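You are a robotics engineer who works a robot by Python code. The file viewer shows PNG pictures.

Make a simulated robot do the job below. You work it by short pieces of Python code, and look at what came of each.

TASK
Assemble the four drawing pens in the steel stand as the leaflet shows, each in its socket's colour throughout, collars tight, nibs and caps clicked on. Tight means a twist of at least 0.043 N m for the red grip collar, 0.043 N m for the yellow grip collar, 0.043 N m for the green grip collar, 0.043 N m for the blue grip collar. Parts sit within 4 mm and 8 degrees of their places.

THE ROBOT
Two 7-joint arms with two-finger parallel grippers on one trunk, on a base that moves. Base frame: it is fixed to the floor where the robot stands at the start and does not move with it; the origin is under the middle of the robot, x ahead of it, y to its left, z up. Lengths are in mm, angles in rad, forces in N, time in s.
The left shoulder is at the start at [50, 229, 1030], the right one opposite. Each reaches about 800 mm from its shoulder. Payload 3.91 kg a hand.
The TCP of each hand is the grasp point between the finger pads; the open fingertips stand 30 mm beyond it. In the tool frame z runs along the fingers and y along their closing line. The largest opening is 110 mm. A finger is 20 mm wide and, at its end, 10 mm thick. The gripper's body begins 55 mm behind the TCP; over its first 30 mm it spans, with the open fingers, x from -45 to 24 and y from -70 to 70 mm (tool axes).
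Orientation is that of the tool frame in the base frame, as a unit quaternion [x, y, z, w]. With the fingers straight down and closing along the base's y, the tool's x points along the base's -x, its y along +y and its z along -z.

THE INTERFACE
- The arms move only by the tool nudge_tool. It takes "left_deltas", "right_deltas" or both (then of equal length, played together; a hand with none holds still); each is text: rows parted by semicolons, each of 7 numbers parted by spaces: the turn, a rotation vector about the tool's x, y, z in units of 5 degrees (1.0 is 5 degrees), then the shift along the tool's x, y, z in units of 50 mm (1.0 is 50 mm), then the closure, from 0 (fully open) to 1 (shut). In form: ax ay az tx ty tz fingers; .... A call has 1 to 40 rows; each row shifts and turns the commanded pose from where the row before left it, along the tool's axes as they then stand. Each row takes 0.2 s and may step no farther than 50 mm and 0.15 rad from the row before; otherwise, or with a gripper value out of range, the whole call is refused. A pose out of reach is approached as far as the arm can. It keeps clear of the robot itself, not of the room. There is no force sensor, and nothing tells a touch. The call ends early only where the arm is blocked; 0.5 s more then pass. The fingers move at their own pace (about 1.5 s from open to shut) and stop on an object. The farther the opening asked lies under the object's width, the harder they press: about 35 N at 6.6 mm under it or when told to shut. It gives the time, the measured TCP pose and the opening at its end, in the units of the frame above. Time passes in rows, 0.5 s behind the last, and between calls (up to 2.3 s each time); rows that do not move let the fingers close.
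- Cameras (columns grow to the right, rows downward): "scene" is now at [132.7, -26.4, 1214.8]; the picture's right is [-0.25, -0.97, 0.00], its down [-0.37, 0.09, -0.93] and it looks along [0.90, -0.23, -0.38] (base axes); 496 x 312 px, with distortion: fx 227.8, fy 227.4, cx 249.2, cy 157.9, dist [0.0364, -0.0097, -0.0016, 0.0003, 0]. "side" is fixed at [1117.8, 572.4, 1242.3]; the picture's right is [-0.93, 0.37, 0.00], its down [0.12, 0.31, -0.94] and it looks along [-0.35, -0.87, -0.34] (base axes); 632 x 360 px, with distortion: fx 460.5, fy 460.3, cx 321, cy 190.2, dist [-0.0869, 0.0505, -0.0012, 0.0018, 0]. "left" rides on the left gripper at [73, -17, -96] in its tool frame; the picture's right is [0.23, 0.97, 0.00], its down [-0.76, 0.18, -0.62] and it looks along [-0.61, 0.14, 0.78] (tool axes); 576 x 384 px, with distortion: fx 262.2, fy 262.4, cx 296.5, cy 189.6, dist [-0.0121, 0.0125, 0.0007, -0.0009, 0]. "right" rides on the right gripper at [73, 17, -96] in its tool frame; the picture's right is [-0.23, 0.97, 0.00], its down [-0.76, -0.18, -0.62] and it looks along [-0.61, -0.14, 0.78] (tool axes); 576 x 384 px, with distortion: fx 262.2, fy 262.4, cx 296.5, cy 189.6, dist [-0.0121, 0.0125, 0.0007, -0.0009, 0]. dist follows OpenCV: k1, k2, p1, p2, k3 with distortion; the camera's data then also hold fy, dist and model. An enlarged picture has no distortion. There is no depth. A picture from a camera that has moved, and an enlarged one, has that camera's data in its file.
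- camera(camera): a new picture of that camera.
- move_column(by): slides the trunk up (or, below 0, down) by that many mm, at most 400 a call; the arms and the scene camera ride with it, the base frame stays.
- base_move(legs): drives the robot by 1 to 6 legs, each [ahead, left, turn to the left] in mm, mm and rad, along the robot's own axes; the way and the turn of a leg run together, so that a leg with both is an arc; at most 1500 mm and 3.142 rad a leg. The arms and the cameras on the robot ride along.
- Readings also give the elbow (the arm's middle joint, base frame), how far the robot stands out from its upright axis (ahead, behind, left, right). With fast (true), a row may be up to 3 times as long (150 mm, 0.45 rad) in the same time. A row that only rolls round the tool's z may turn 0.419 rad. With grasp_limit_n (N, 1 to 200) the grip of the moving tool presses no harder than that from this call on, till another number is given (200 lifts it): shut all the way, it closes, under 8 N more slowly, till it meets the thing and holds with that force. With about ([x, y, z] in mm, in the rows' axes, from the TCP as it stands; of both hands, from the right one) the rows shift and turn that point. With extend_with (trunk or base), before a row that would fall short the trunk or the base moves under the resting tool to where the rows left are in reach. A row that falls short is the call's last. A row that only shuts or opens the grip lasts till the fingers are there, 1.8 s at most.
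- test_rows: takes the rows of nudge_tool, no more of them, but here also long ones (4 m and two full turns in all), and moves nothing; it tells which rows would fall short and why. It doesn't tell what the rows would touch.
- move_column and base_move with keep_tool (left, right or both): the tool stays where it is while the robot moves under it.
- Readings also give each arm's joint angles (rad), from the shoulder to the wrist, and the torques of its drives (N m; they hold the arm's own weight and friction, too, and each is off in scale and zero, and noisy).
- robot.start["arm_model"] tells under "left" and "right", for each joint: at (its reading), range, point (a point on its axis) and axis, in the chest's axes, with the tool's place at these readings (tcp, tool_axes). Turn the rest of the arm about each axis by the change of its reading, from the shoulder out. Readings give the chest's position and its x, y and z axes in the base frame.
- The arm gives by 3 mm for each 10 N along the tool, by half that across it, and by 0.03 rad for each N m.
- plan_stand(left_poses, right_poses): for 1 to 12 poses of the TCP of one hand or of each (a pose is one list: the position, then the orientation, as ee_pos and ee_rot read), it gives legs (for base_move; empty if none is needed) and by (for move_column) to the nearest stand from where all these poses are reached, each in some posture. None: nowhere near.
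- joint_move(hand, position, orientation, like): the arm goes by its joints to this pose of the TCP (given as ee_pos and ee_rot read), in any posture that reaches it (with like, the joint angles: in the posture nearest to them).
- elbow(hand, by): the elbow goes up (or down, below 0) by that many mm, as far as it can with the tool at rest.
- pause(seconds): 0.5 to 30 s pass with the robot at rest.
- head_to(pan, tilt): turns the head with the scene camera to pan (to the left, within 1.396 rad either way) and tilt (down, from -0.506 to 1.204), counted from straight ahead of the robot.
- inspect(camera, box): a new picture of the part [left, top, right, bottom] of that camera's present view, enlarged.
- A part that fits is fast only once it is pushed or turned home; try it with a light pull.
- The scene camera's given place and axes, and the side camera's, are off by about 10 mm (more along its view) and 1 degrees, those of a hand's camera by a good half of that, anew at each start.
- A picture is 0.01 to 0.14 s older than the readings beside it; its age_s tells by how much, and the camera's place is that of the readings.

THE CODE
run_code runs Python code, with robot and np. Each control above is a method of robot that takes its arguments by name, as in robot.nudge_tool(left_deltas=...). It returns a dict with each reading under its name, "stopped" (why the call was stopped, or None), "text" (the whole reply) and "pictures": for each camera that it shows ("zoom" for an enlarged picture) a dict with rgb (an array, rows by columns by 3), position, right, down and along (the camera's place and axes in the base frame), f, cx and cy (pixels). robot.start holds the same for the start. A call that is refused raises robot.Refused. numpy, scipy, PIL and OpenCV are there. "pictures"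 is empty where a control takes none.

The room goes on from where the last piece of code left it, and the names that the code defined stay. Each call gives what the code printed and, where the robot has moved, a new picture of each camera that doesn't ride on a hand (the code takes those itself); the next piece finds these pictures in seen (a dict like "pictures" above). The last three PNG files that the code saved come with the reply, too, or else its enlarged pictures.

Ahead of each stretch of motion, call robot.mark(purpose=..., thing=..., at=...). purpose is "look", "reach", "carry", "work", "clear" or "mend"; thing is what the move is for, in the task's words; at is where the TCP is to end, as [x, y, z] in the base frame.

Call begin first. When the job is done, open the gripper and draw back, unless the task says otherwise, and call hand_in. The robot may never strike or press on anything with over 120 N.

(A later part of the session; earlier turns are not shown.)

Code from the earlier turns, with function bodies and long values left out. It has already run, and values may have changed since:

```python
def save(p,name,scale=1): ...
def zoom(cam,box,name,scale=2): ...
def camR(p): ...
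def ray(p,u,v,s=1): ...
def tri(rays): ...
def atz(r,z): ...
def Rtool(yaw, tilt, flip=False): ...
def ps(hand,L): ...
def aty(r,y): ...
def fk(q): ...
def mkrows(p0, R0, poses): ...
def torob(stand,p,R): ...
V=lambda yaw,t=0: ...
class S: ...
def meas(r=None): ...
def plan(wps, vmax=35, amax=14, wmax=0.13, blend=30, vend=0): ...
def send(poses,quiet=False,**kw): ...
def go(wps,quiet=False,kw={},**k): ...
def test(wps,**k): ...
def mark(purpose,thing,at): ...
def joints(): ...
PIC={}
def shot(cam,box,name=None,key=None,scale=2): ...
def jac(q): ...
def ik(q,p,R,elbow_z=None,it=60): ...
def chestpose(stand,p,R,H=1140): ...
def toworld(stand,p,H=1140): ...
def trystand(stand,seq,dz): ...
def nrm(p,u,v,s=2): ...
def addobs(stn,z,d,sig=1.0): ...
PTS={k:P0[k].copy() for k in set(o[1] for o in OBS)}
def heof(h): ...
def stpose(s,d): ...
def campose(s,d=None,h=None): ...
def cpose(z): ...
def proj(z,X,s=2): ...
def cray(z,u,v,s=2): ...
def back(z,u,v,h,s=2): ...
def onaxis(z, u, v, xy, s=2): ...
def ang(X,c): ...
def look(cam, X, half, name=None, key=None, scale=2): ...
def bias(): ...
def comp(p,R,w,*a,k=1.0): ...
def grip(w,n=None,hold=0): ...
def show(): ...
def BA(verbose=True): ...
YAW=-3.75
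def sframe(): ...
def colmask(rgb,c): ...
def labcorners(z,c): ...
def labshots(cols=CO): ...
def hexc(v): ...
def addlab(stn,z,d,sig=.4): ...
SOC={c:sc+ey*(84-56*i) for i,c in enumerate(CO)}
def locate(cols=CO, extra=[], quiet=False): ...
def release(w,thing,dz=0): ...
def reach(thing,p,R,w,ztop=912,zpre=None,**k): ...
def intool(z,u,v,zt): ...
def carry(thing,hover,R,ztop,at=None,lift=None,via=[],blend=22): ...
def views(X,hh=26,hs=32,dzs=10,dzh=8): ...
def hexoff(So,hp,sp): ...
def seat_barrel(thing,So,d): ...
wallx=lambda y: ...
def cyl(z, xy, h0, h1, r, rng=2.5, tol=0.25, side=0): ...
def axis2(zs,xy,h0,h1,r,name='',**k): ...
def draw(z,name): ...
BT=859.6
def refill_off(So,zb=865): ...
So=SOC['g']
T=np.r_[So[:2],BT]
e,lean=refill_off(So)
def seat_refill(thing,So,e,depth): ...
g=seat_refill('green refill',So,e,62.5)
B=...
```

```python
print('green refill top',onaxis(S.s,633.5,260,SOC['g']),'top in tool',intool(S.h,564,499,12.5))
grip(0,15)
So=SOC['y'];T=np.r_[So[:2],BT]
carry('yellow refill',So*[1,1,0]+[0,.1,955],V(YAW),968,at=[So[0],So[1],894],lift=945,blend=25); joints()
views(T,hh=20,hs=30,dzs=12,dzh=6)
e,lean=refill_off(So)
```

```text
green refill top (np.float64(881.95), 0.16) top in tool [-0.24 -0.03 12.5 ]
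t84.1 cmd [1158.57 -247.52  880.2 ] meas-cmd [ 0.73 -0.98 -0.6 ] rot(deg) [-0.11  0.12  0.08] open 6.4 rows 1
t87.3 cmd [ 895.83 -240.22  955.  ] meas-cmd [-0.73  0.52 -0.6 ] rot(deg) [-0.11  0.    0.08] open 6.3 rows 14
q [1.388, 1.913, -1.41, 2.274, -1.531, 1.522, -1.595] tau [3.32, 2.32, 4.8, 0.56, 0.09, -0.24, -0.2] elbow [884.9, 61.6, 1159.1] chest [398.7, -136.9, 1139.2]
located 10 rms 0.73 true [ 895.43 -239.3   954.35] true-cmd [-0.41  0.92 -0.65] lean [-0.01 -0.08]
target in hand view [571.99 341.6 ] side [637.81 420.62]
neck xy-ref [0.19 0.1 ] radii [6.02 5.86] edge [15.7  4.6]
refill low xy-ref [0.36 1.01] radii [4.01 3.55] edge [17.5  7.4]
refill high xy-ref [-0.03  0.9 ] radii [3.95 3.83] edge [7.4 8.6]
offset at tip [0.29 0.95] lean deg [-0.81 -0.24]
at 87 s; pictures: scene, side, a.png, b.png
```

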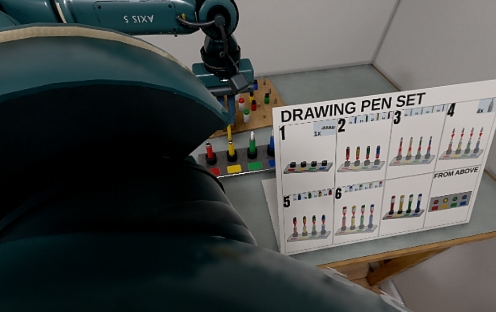

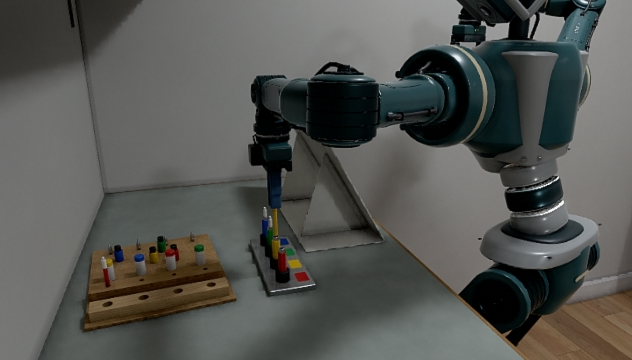

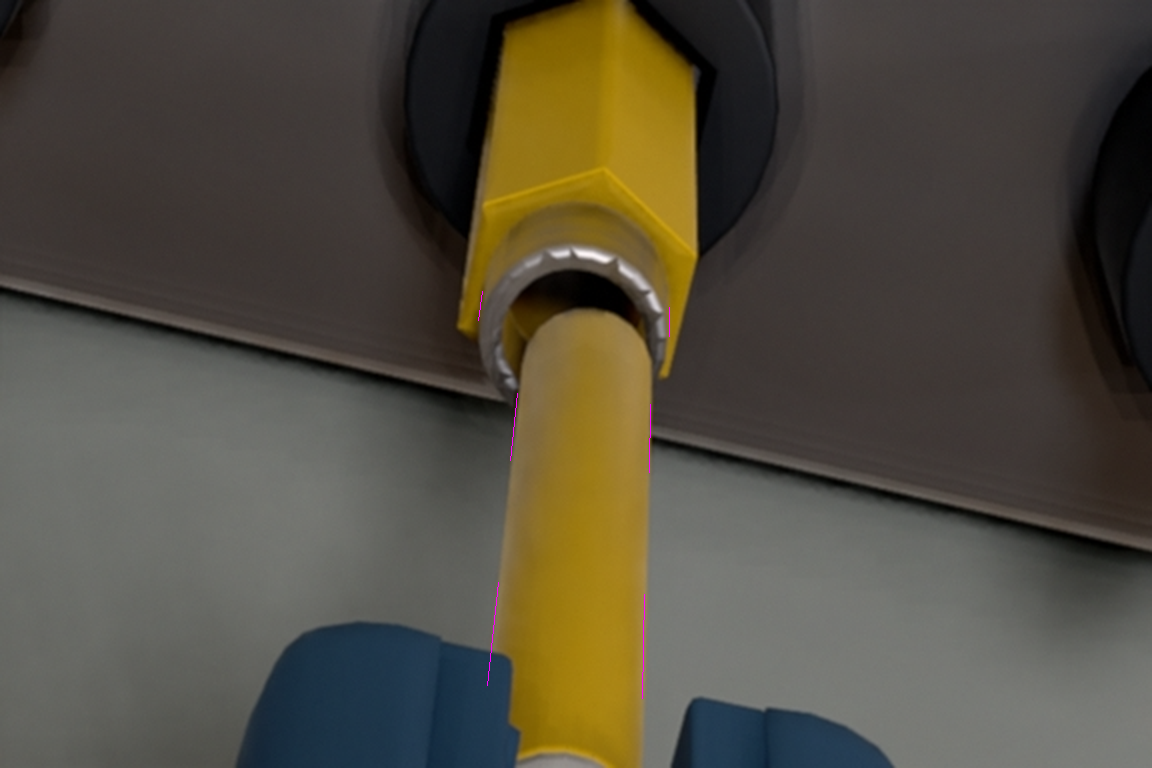

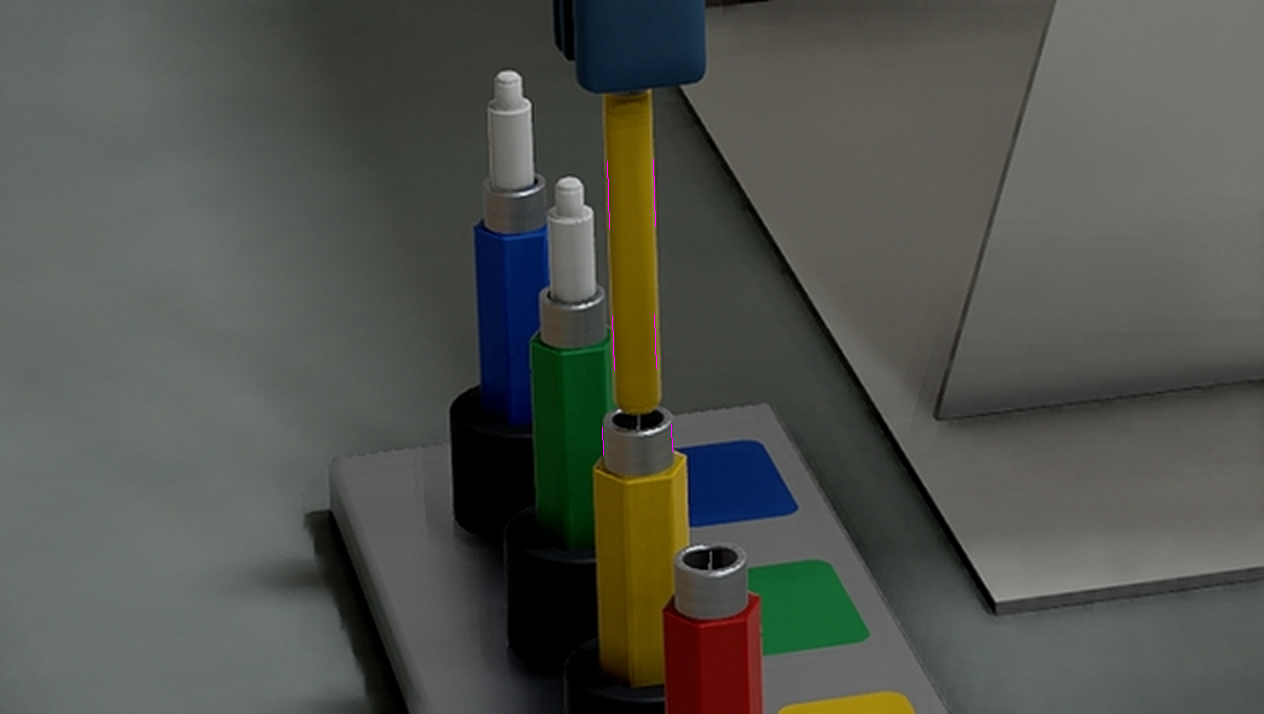

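```python
def refill_off(So,zb=865):
    zs=[S.h,S.s]
    for z in zs: z['marks']=[]
    a=axis2(zs,So,BT-6,BT-1,5.95,'neck',tol=.08)
    b=axis2(zs,So,zb+4,zb+14,3.95,'refill low',tol=.06)
    c=axis2(zs,So,zb+28,zb+40,3.95,'refill high',tol=.06)
    lean=(c-b)/25; e=b-lean*9-a
    print('offset at tip',e,'lean deg',np.degrees(lean)); draw(S.h,'a.png');draw(S.s,'b.png'); return e,lean
e,lean=refill_off(So)
g=seat_refill('yellow refill',So,np.array([-.05,.93]),61.5)
B=PTS['ref_r']
def tcp_for(tip,R,d): return np.array(tip,float)-R.apply([0,0,d])   # TCP such that the point d along the fingers is at tip
for tl in (0,6,10):
    R=V(YAW,tl);p=tcp_for([B[0],B[1]+.5,856],R,24.2)
    print(tl,test([(np.r_[S.p[:2],934],S.R,26,22),(np.r_[p[:2],922],R,26),(p,R,26,18),(np.r_[p[:2],945],R,26)],blend=18))
```

```text
neck xy-ref [0.19 0.1 ] radii [6.01 5.87] edge [15.7  4.5]
refill low xy-ref [0.02 0.98] radii [4.01 3.89] edge [17.8  6.9]
refill high xy-ref [-0.01  0.9 ] radii [3.97 3.89] edge [7.4 8.4]
offset at tip [-0.17  0.92] lean deg [-0.05 -0.19]
t89.2 cmd [ 895.88 -241.15  893.5 ] meas-cmd [-0.68  0.35  0.3 ] rot(deg) [-0.11  0.12  0.08] open 6.3 rows 8
q [1.342, 1.874, -1.606, 2.25, -1.677, 1.33, -1.573] tau [3.75, 2.92, 4.72, 1.5, 0.02, -0.21, -0.14] elbow [894.0, 50.2, 1154.6] chest [398.0, -138.7, 1142.1]
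located 11 rms 0.58 true [ 895.51 -240.91  894.01] true-cmd [-0.37  0.23  0.51] lean [-0.13 -0.09]
give 1.1612705572883897
0 every row is in reach
6 every row is in reach
10 every row is in reach
at 89 s; pictures: scene, side, a.png, b.png, c.png
```

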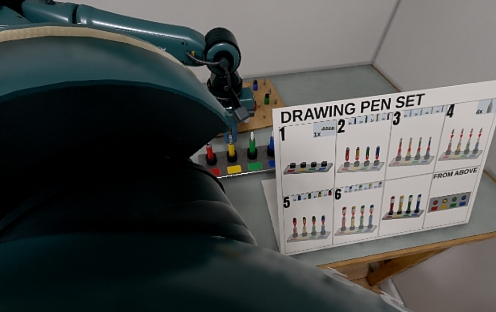

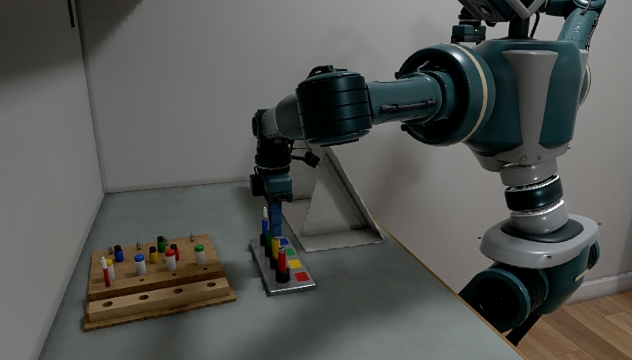

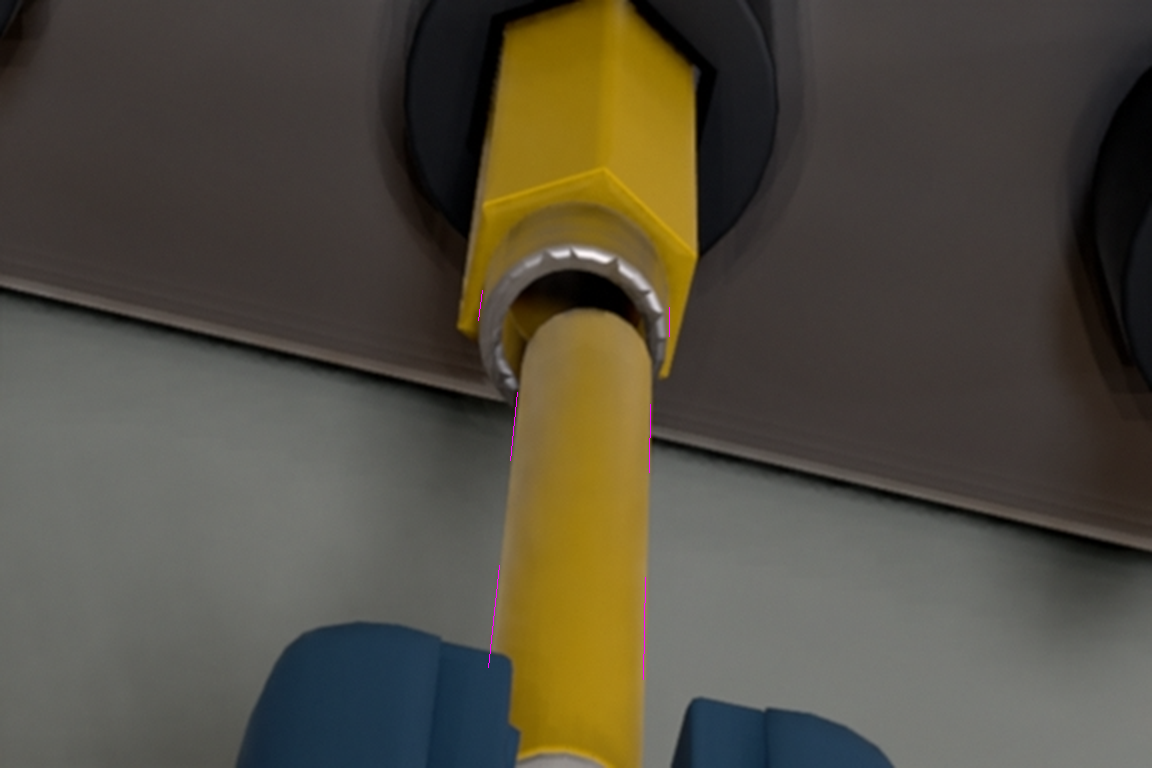

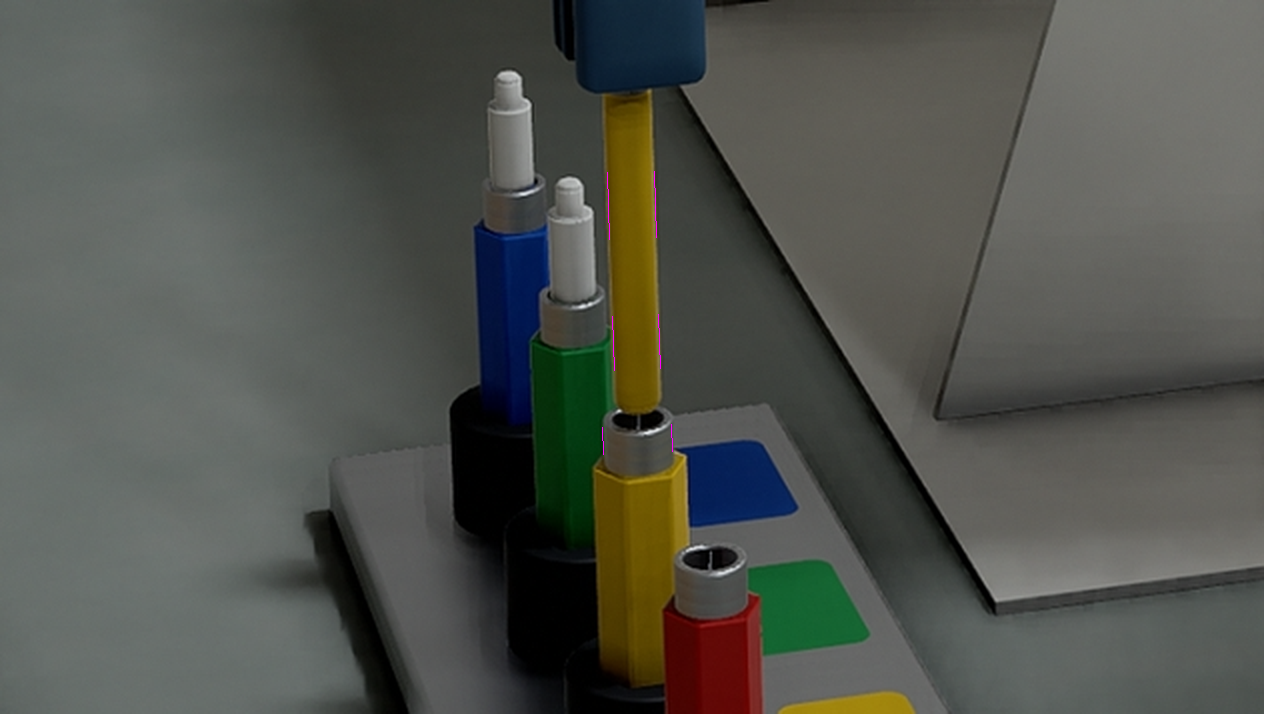

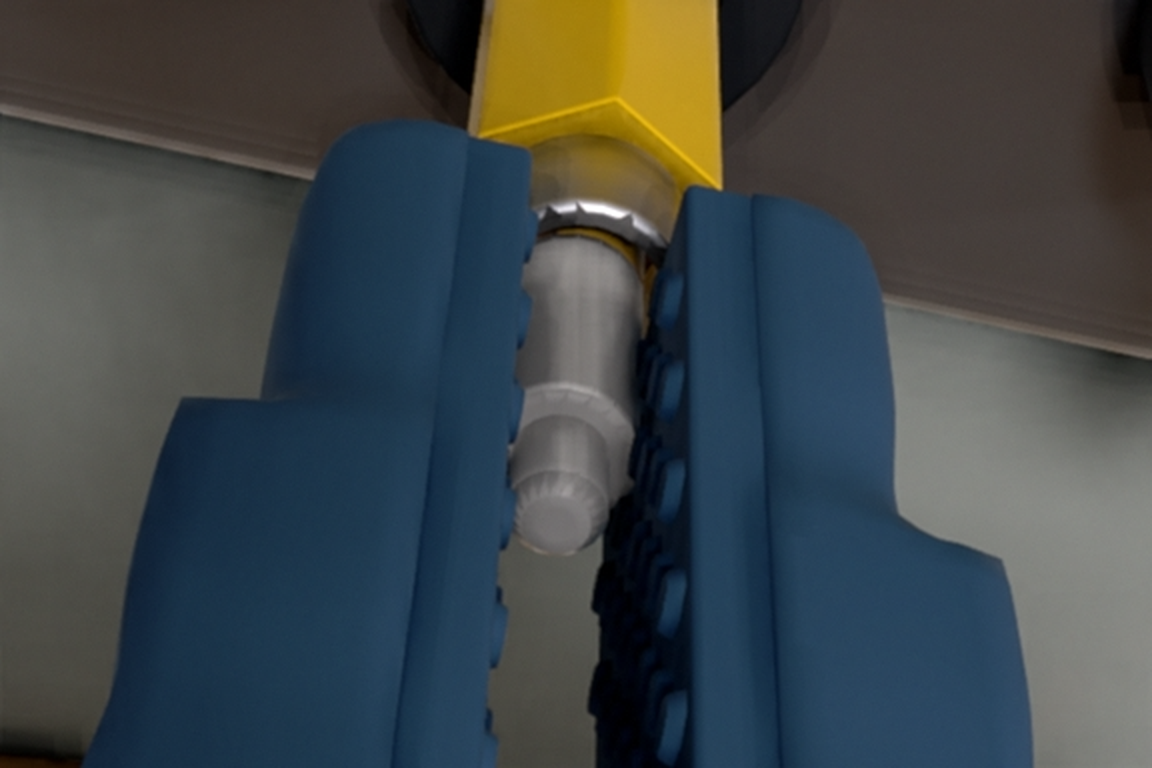

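```python
release(26,'yellow refill')
Rg=V(YAW,6);p=tcp_for([B[0],B[1]+.5,856],Rg,24.2)
reach('red refill',p,Rg,26,ztop=934,zpre=922); joints(); print(p)
S.h=look('left',B+[0,0,-12],24,'a.png'); print(proj(S.h,B), S.R.inv().apply(B-S.p))
S.s=look('side',B+[0,0,-20],40,'b.png')
z=look('side',SOC['y']+[0,0,60],30,'c.png')
```

```text
t93.4 cmd [1216.21 -245.51  880.07] meas-cmd [-1.21 -1.79 -0.97] rot(deg) [-0.02  0.26 -0.15] open 25.2 rows 15
q [1.244, 1.358, -1.419, 0.714, -1.538, 1.321, -2.606] tau [9.03, 5.49, 3.3, 0.7, 0.03, -0.29, -0.1] elbow [939.6, -96.6, 1114.8] chest [397.4, -137.4, 1141.7]
[1216.21 -245.51  880.07]
[566.55 510.39] [-1.25 -0.5  12.63]
at 93 s; pictures: scene, side, a.png, b.png, c.png
```

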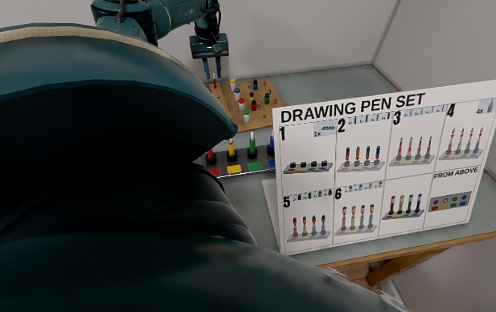

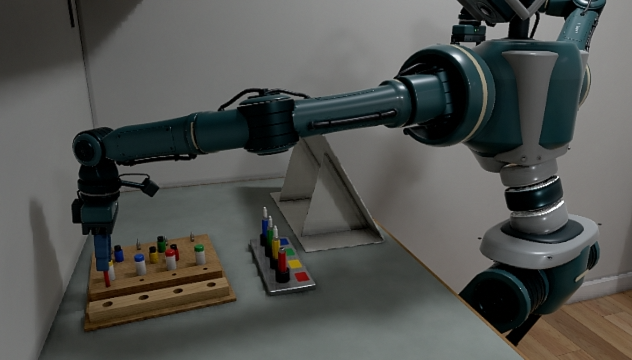

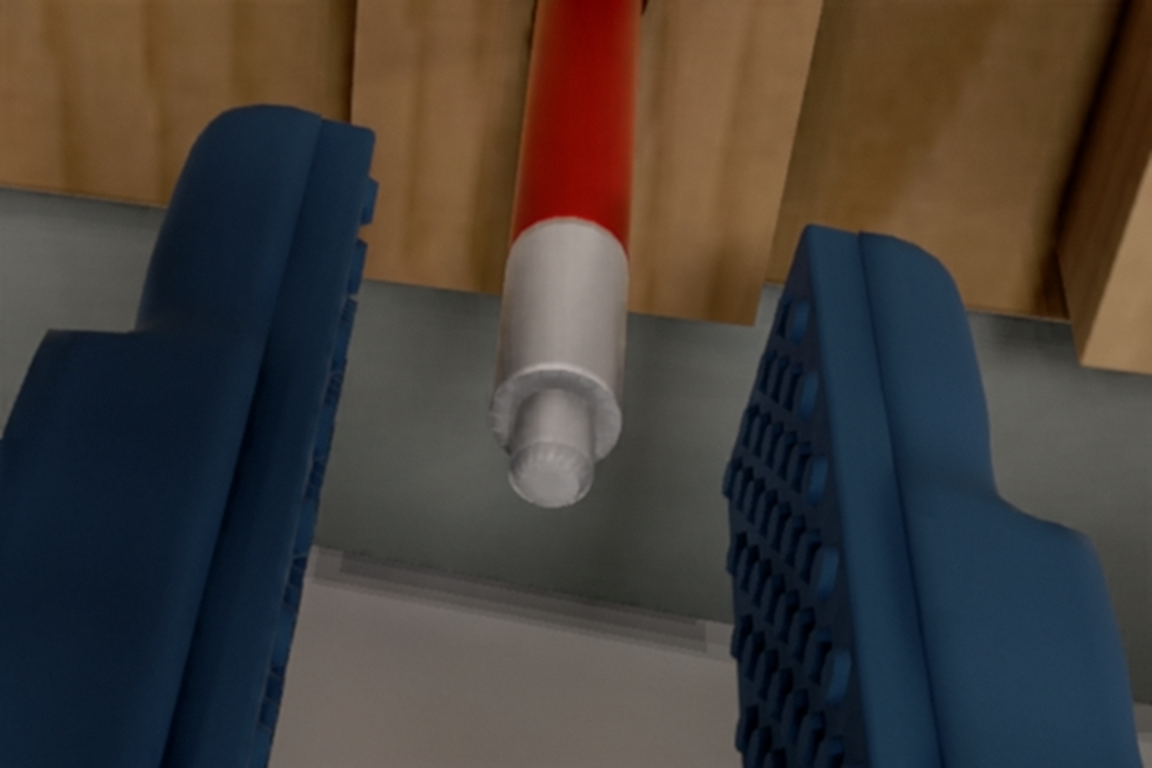

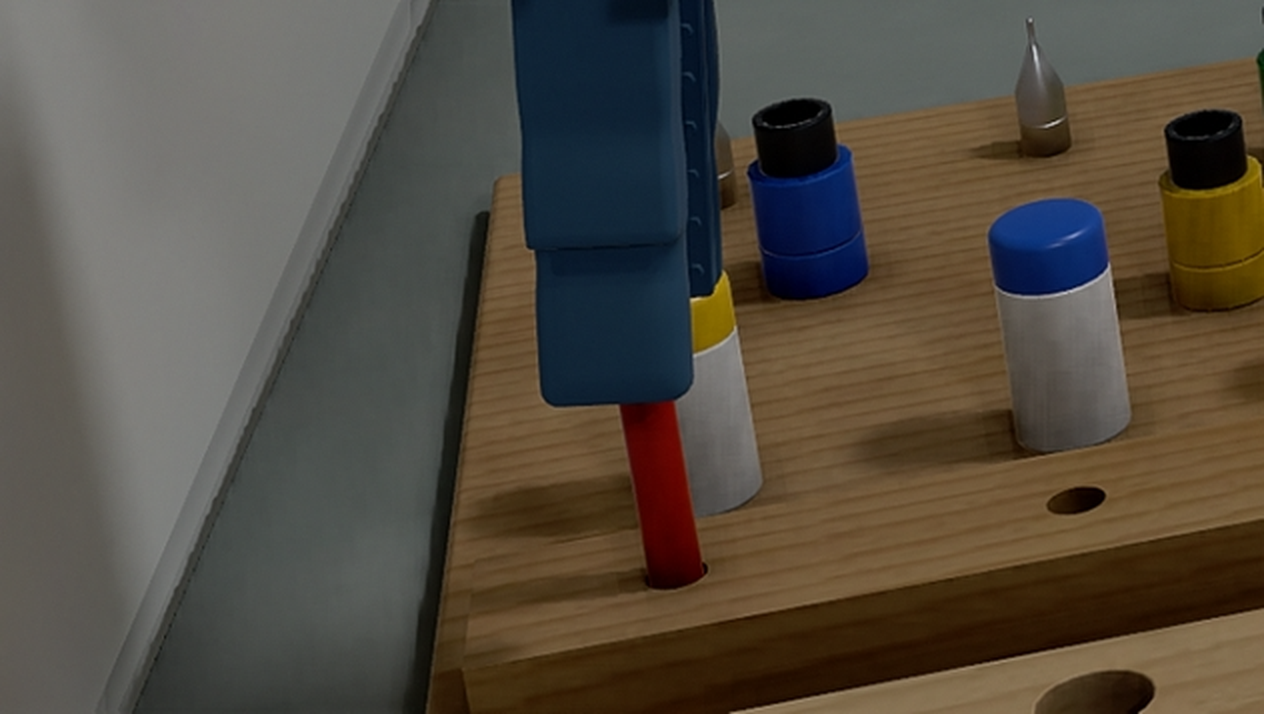

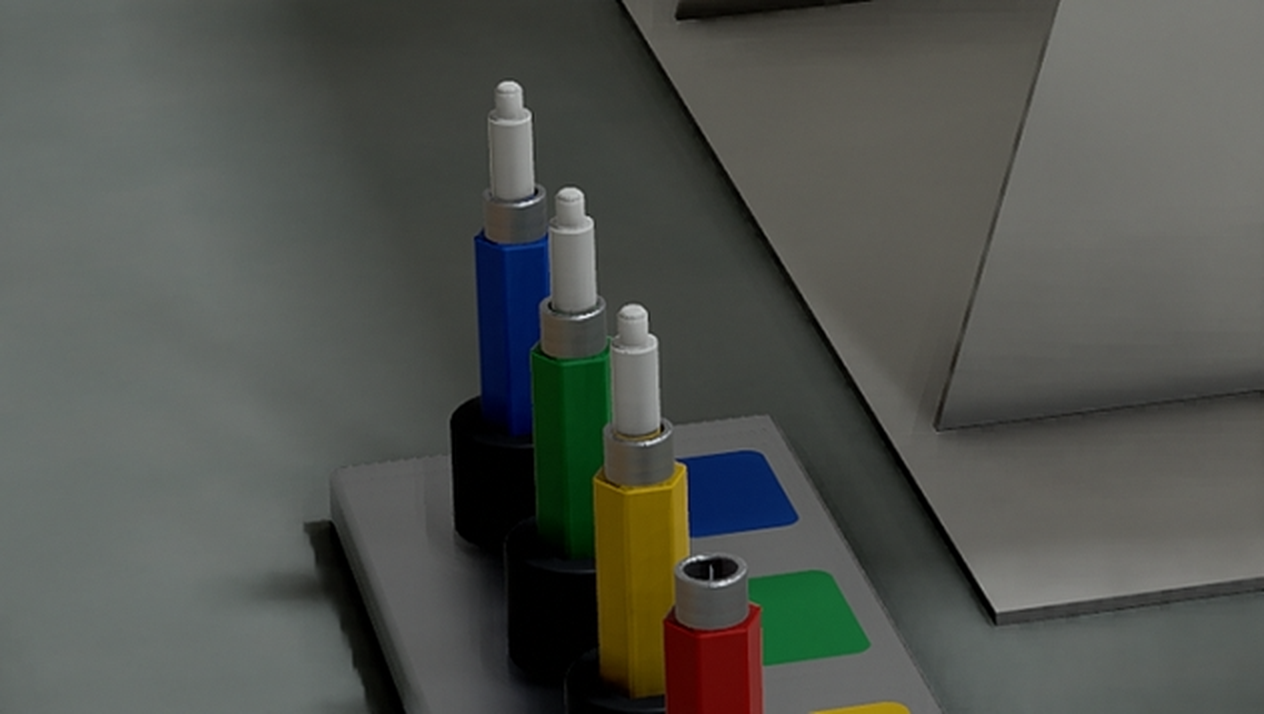

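```python
print('yellow refill top',onaxis(z,632,308,SOC['y']),'top in tool',intool(S.h,550,478,12.4))
off=S.p-np.r_[B[:2],0]
grip(0,15)
So=SOC['r'];T=np.r_[So[:2],BT]
carry('red refill',So*[1,1,0]+[off[0],0,955.3],Rg,968,at=[So[0]-2.5,So[1],894],lift=945,blend=25); joints()
views(T,hh=20,hs=30,dzs=12,dzh=6)
e,lean=refill_off(So)
```

```text
yellow refill top (np.float64(882.23), -0.38) top in tool [-0.88  0.03 12.4 ]
t94.8 cmd [1216.21 -245.51  880.07] meas-cmd [-1.21 -1.89 -0.97] rot(deg) [-0.02  0.26 -0.15] open 6.3 rows 1
t98.5 cmd [ 897.07 -184.44  955.3 ] meas-cmd [-1.37 -0.26 -0.7 ] rot(deg) [-0.02  0.15 -0.15] open 6.3 rows 16
q [1.443, 2.143, -1.47, 2.409, -1.628, 1.503, -1.686] tau [1.45, 1.96, 4.45, 0.57, -0.02, -0.2, -0.2] elbow [839.6, 113.0, 1162.0] chest [398.8, -138.5, 1138.9]
located 3 rms 0.52 true [ 896.17 -184.51  955.72] true-cmd [-0.9  -0.07  0.42] lean [ 5.83 -0.43]
target in hand view [579.27 322.87] side [636.72 422.74]
neck xy-ref [ 0.28 -0.12] radii [6.01 6.03] edge [29.3  6.2]
refill low xy-ref [-0.32 -0.26] radii [4.01 3.97] edge [ 5.4 12.1]
refill high xy-ref [-0.44 -0.39] radii [3.97 3.89] edge [6.4 7.1]
offset at tip [-0.56 -0.1 ] lean deg [-0.27 -0.3 ]
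at 98 s; pictures: scene, side, a.png, b.png
```

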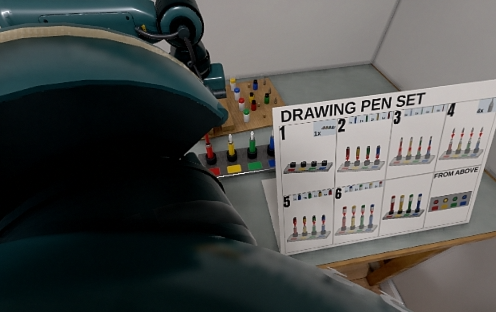

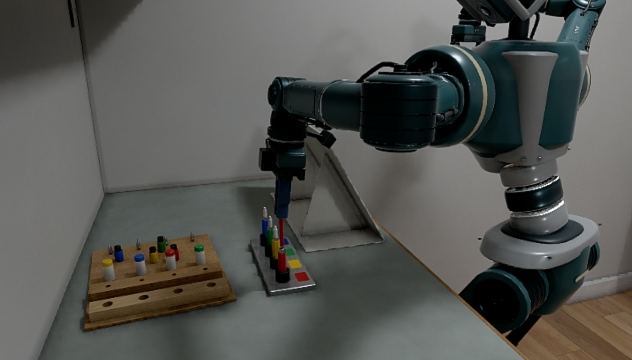

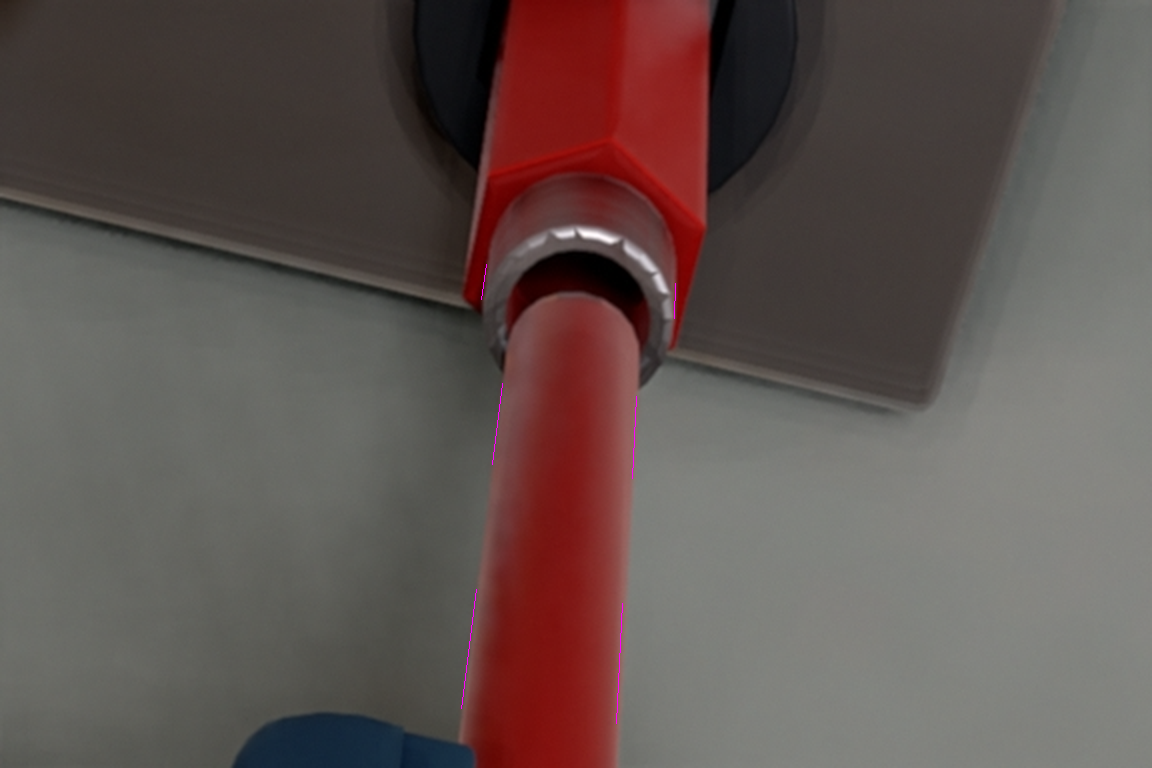

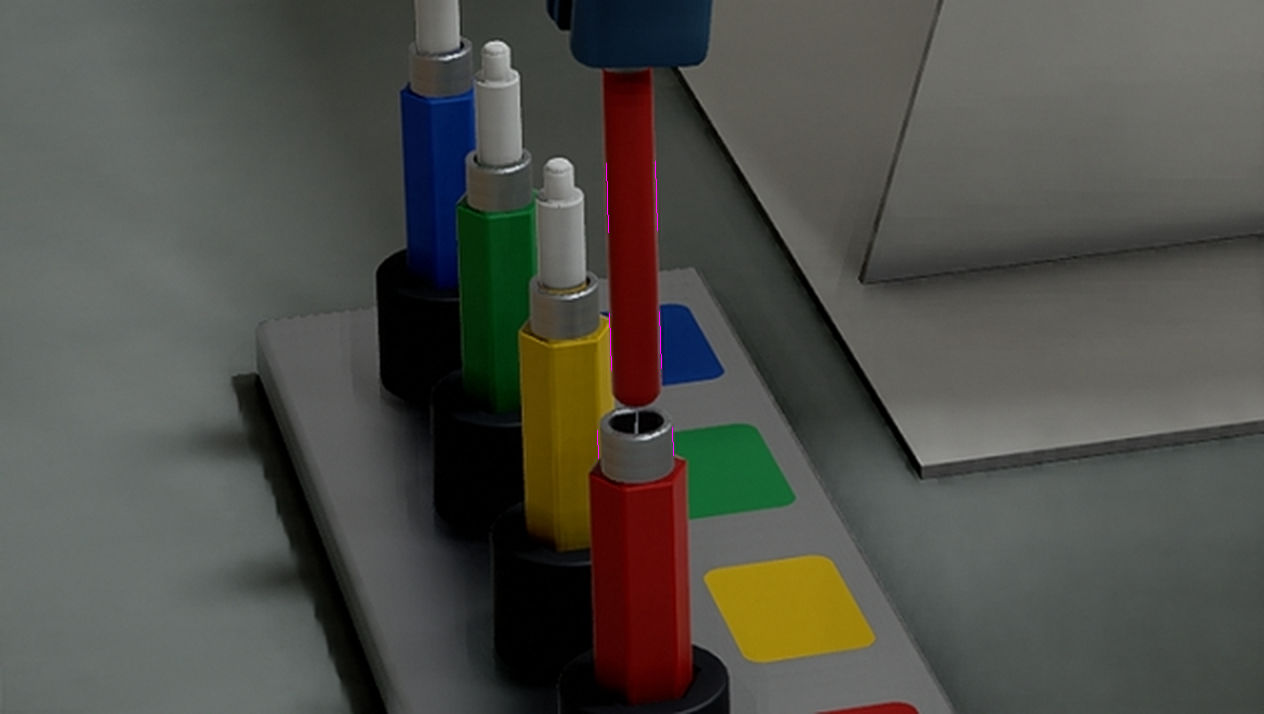

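```python
g=seat_refill('red refill',So,e,62.0)
assert g<2.2
release(22,'red refill')
N=PTS['nib_4']; print(N)
mark('reach','nib',[N[0],N[1],819.8])
wps=[(np.r_[S.p[:2],932],S.R,22,22),([985,-290,925],V(YAW),22),([N[0],N[1]+.5,880],V(YAW),22),([N[0],N[1]+.5,821],V(YAW),22,18)]
print(test(wps,blend=25))
go(wps,blend=25); joints()
S.h=look('left',N+[0,0,-16],24,'a.png'); print(proj(S.h,N), S.R.inv().apply(N-S.p))
S.s=look('side',N+[0,0,-10],40,'b.png')
z=look('side',SOC['y']+[0,0,60],30,'c.png','K_side')
```

```text
t100.4 cmd [ 897.63 -184.34  893.3 ] meas-cmd [-1.13 -0.36  1.  ] rot(deg) [-0.02  0.15 -0.15] open 6.3 rows 8
q [1.384, 2.101, -1.691, 2.384, -1.815, 1.3, -1.639] tau [0.93, 2.12, 4.26, 2.02, -0.02, -0.2, -0.1] elbow [849.1, 104.6, 1164.1] chest [398.8, -138.5, 1139.0]
located 6 rms 0.54 true [ 897.19 -184.2   893.7 ] true-cmd [-0.44  0.14  0.4 ] lean [ 5.82 -0.44]
give -0.018008880790603143
[1044.61 -436.55  815.6 ]
every row is in reach
t104.3 cmd [1044.61 -436.05  821.  ] meas-cmd [-3.61 -1.05 -0.3 ] rot(deg) [-0.23 -0.11 -0.03] open 21.4 rows 15
q [1.292, 1.112, -1.587, 1.119, -1.566, 1.274, -1.955] tau [13.46, 3.26, 4.96, 0.71, 0.02, -0.07, -0.13] elbow [933.9, -170.2, 1096.5] chest [397.6, -138.9, 1141.1]
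[566.7  539.53] [-0.03 -0.5   5.4 ]
at 104 s; pictures: scene, side, a.png, b.png, c.png
```

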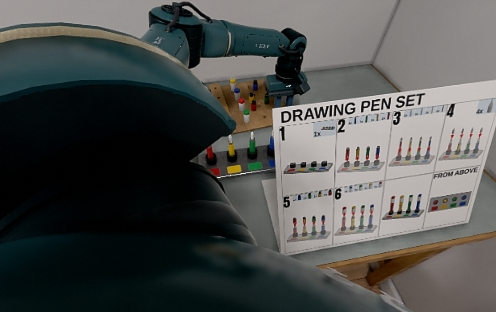

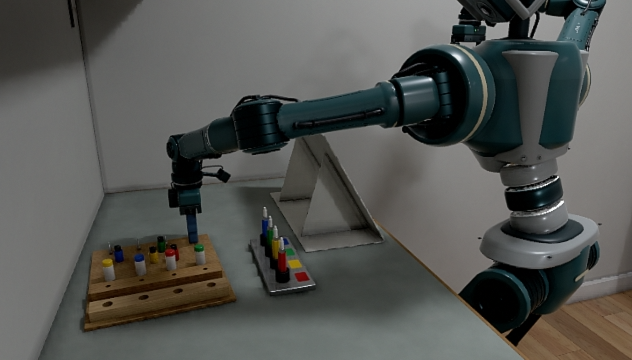

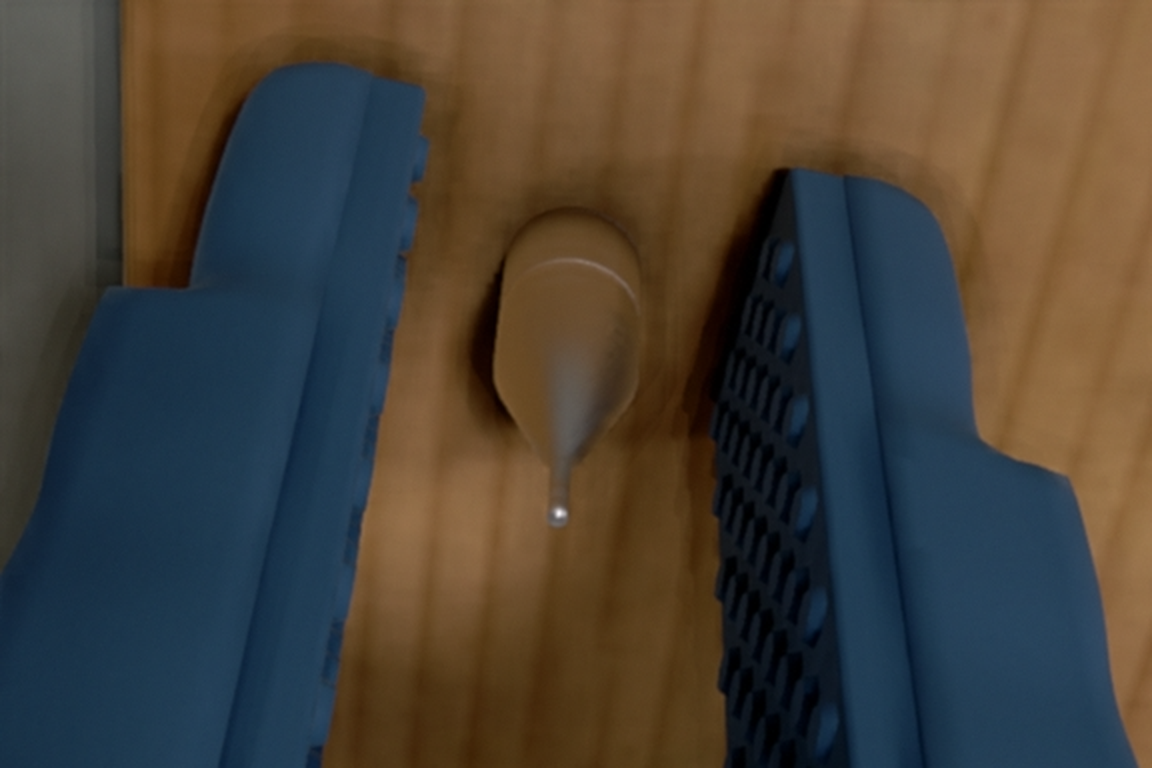

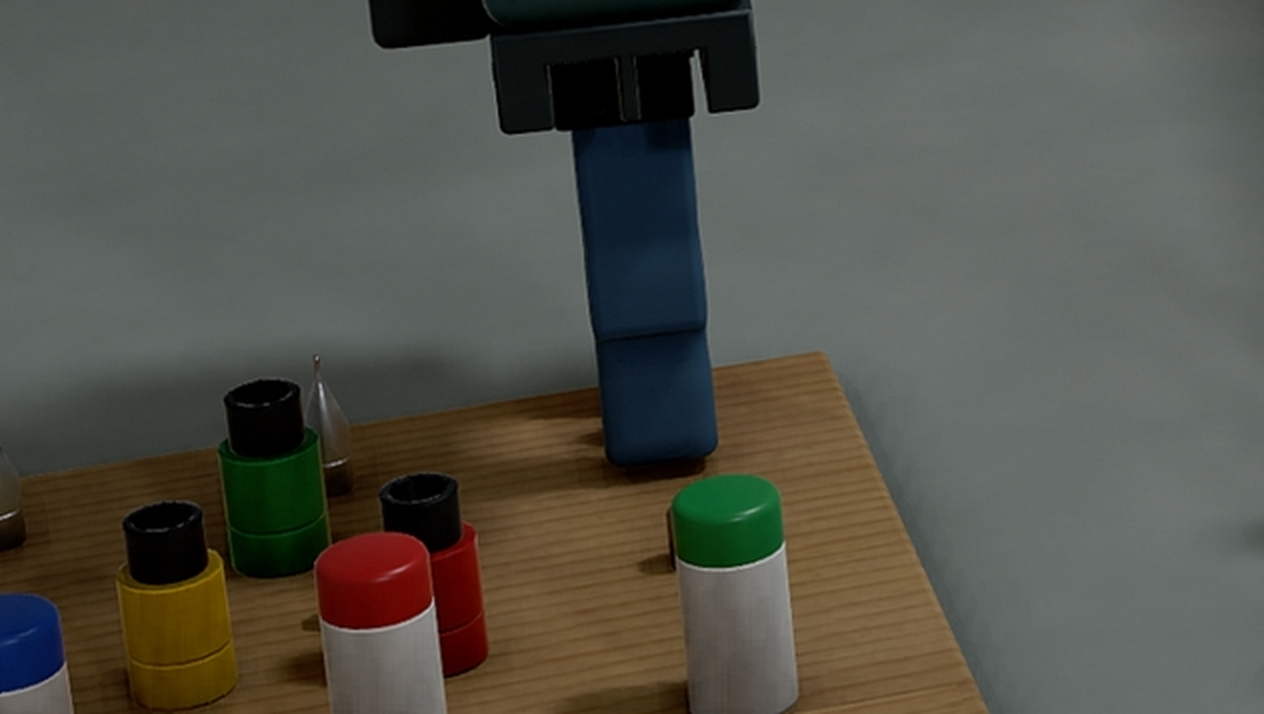

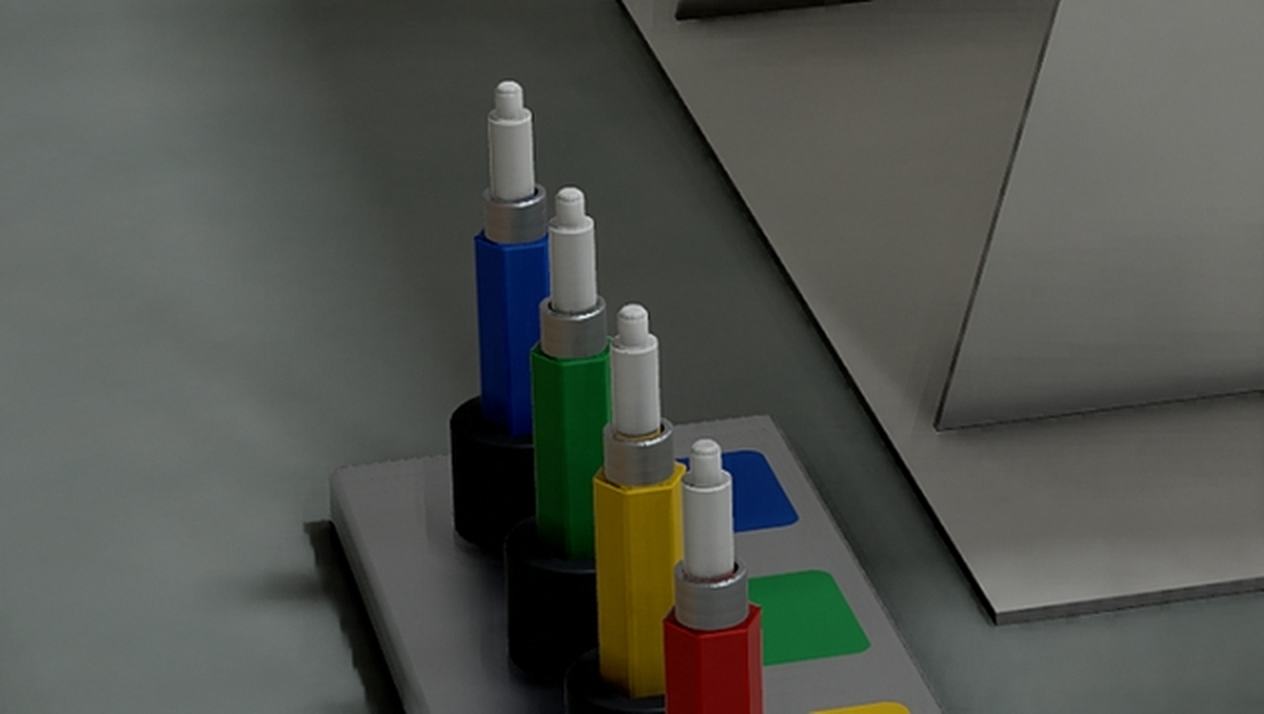

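```python
print('red refill top',onaxis(PIC['K_side'],705,443,SOC['r']))
print('tip in tool',[intool(S.h,558,516,zt) for zt in (4.5,5.5,6.5)])
HN=S.h;SN=S.s
z1=look('left',PTS['cap_g'],16,'a.png'); print(proj(z1,PTS['cap_g']))
z2=look('left',PTS['col_r'],16,'b.png'); print(proj(z2,PTS['col_r']))
for zt in (28,30,): print([proj(SN,S.p+S.R.apply([x,21.4/2+11,zt])) for x in (-10,0,10)])
```

```text
red refill top (np.float64(881.94), -0.43)
tip in tool [array([-1.59, -0.09,  4.5 ]), array([-2.33,  0.02,  5.5 ]), array([-3.07,  0.14,  6.5 ])]
[627.86 384.72]
[575.69 385.23]
[array([596.97, 465.64]), array([650.24, 459.01]), array([703.22, 452.41])]
[array([597.93, 475.  ]), array([651.16, 468.35]), array([704.11, 461.72])]
at 104 s; pictures: a.png, b.png
```

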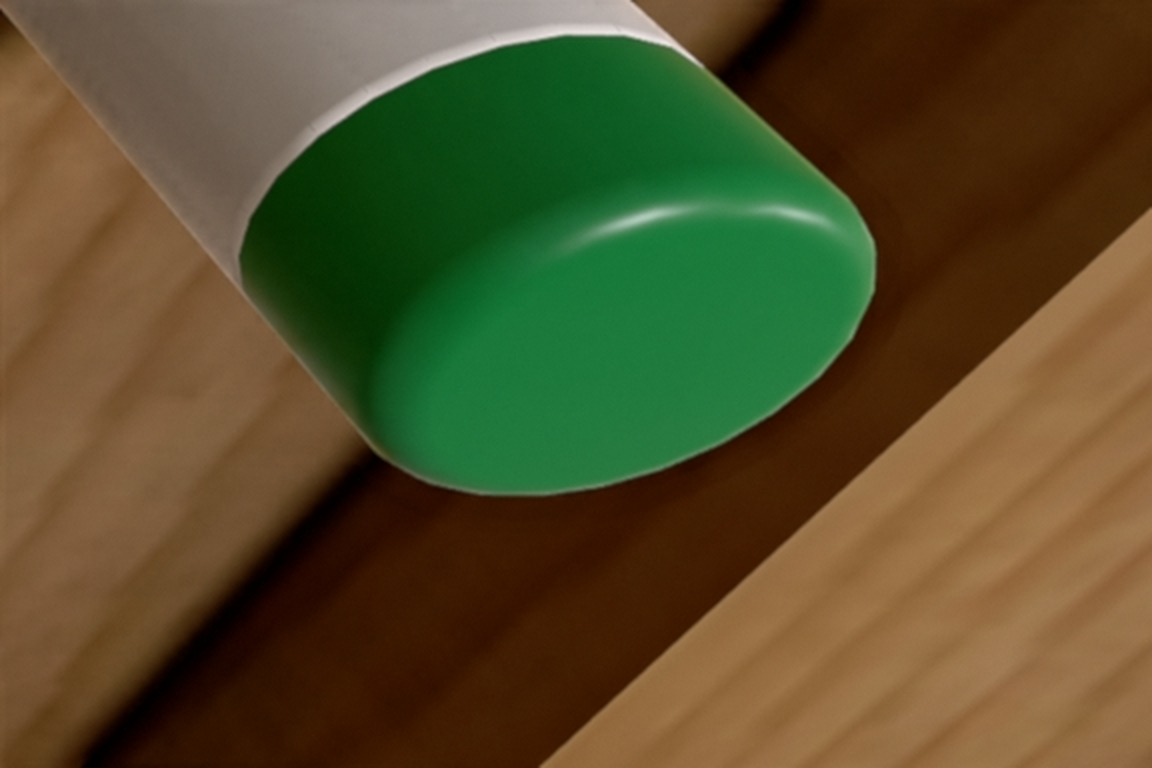

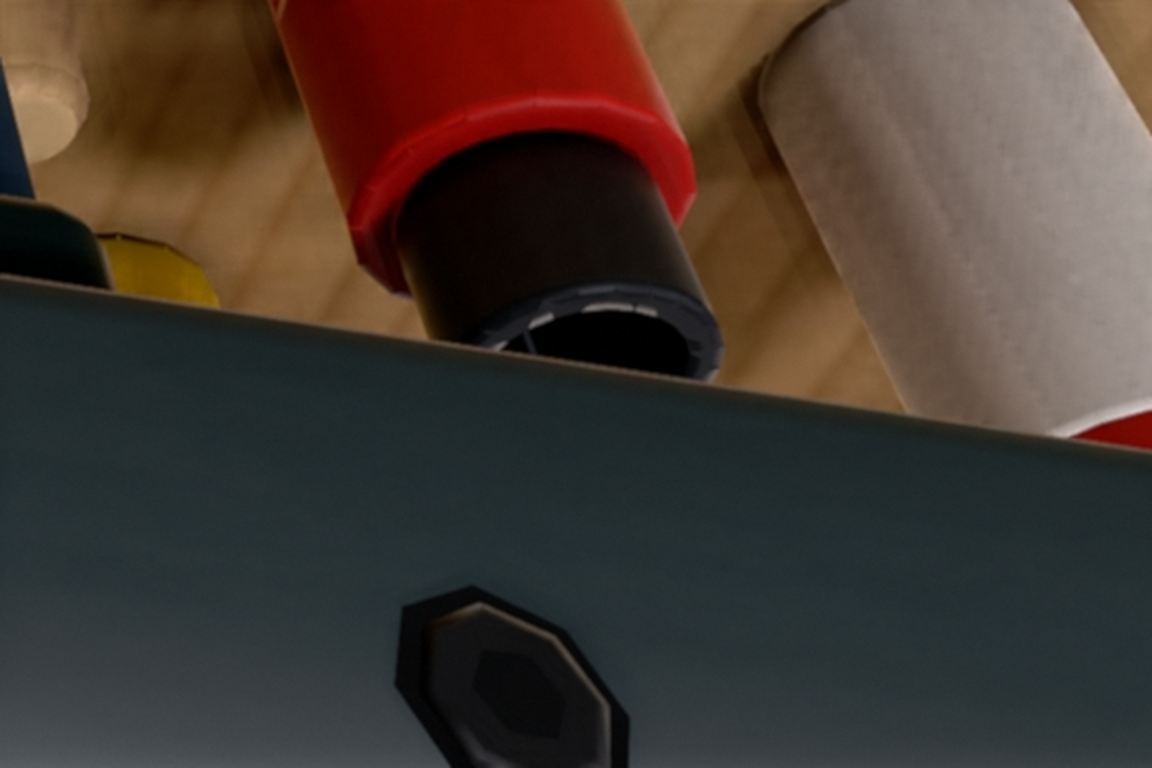

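```python
for k,zz,h0,h1,r in (('cap_g',z1,812,824,9.2),('col_r',z2,802,810,8.9)): print(k,cyl(zz,PTS[k],h0,h1,r,rng=4,tol=.4))
grip(0,30)
S.h=look('left',N+[0,0,-16],24,'c.png','nib_in')
So=SOC['b'];RT=881.9;T=np.r_[So[:2],RT]
carry('nib',So*[1,1,0]+[-1.7,.2,917],V(YAW),930,at=[So[0]-2,So[1],908.7],lift=900,blend=25); joints()
views(T,hh=16,hs=30,dzs=0,dzh=4)
```

```text
cap_g (array([ 0.87, -0.5 ]), np.float64(1058.6281598347296), np.float64(9.540667848430946), np.float64(29.338926191322823), np.float64(-0.8199999999999972))
col_r (array([ 0.59, -0.81]), np.float64(927.0813078651427), np.float64(8.799830001921547), np.float64(12.566490007308586), np.float64(-0.579999999999997))
t105.5 cmd [1044.61 -436.05  821.  ] meas-cmd [-3.41 -1.15 -0.1 ] rot(deg) [-0.23 -0.11 -0.03] open 8.1 rows 1
t108.4 cmd [ 886.62 -351.86  917.  ] meas-cmd [-0.12  0.16  0.8 ] rot(deg) [ 0.01  0.34 -0.15] open 8.1 rows 12
q [1.398, 1.496, -1.501, 2.047, -1.625, 1.484, -1.405] tau [8.75, 1.9, 5.72, 1.36, 0.13, -0.06, -0.18] elbow [934.7, -55.2, 1135.4] chest [397.6, -138.8, 1141.1]
located 16 rms 0.49 true [ 886.75 -351.7   917.67] true-cmd [0.13 0.17 0.67] lean [-0.35  0.01]
target in hand view [579.16 339.35] side [635.89 355.92]
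at 108 s; pictures: scene, side, c.png, a.png, b.png
```

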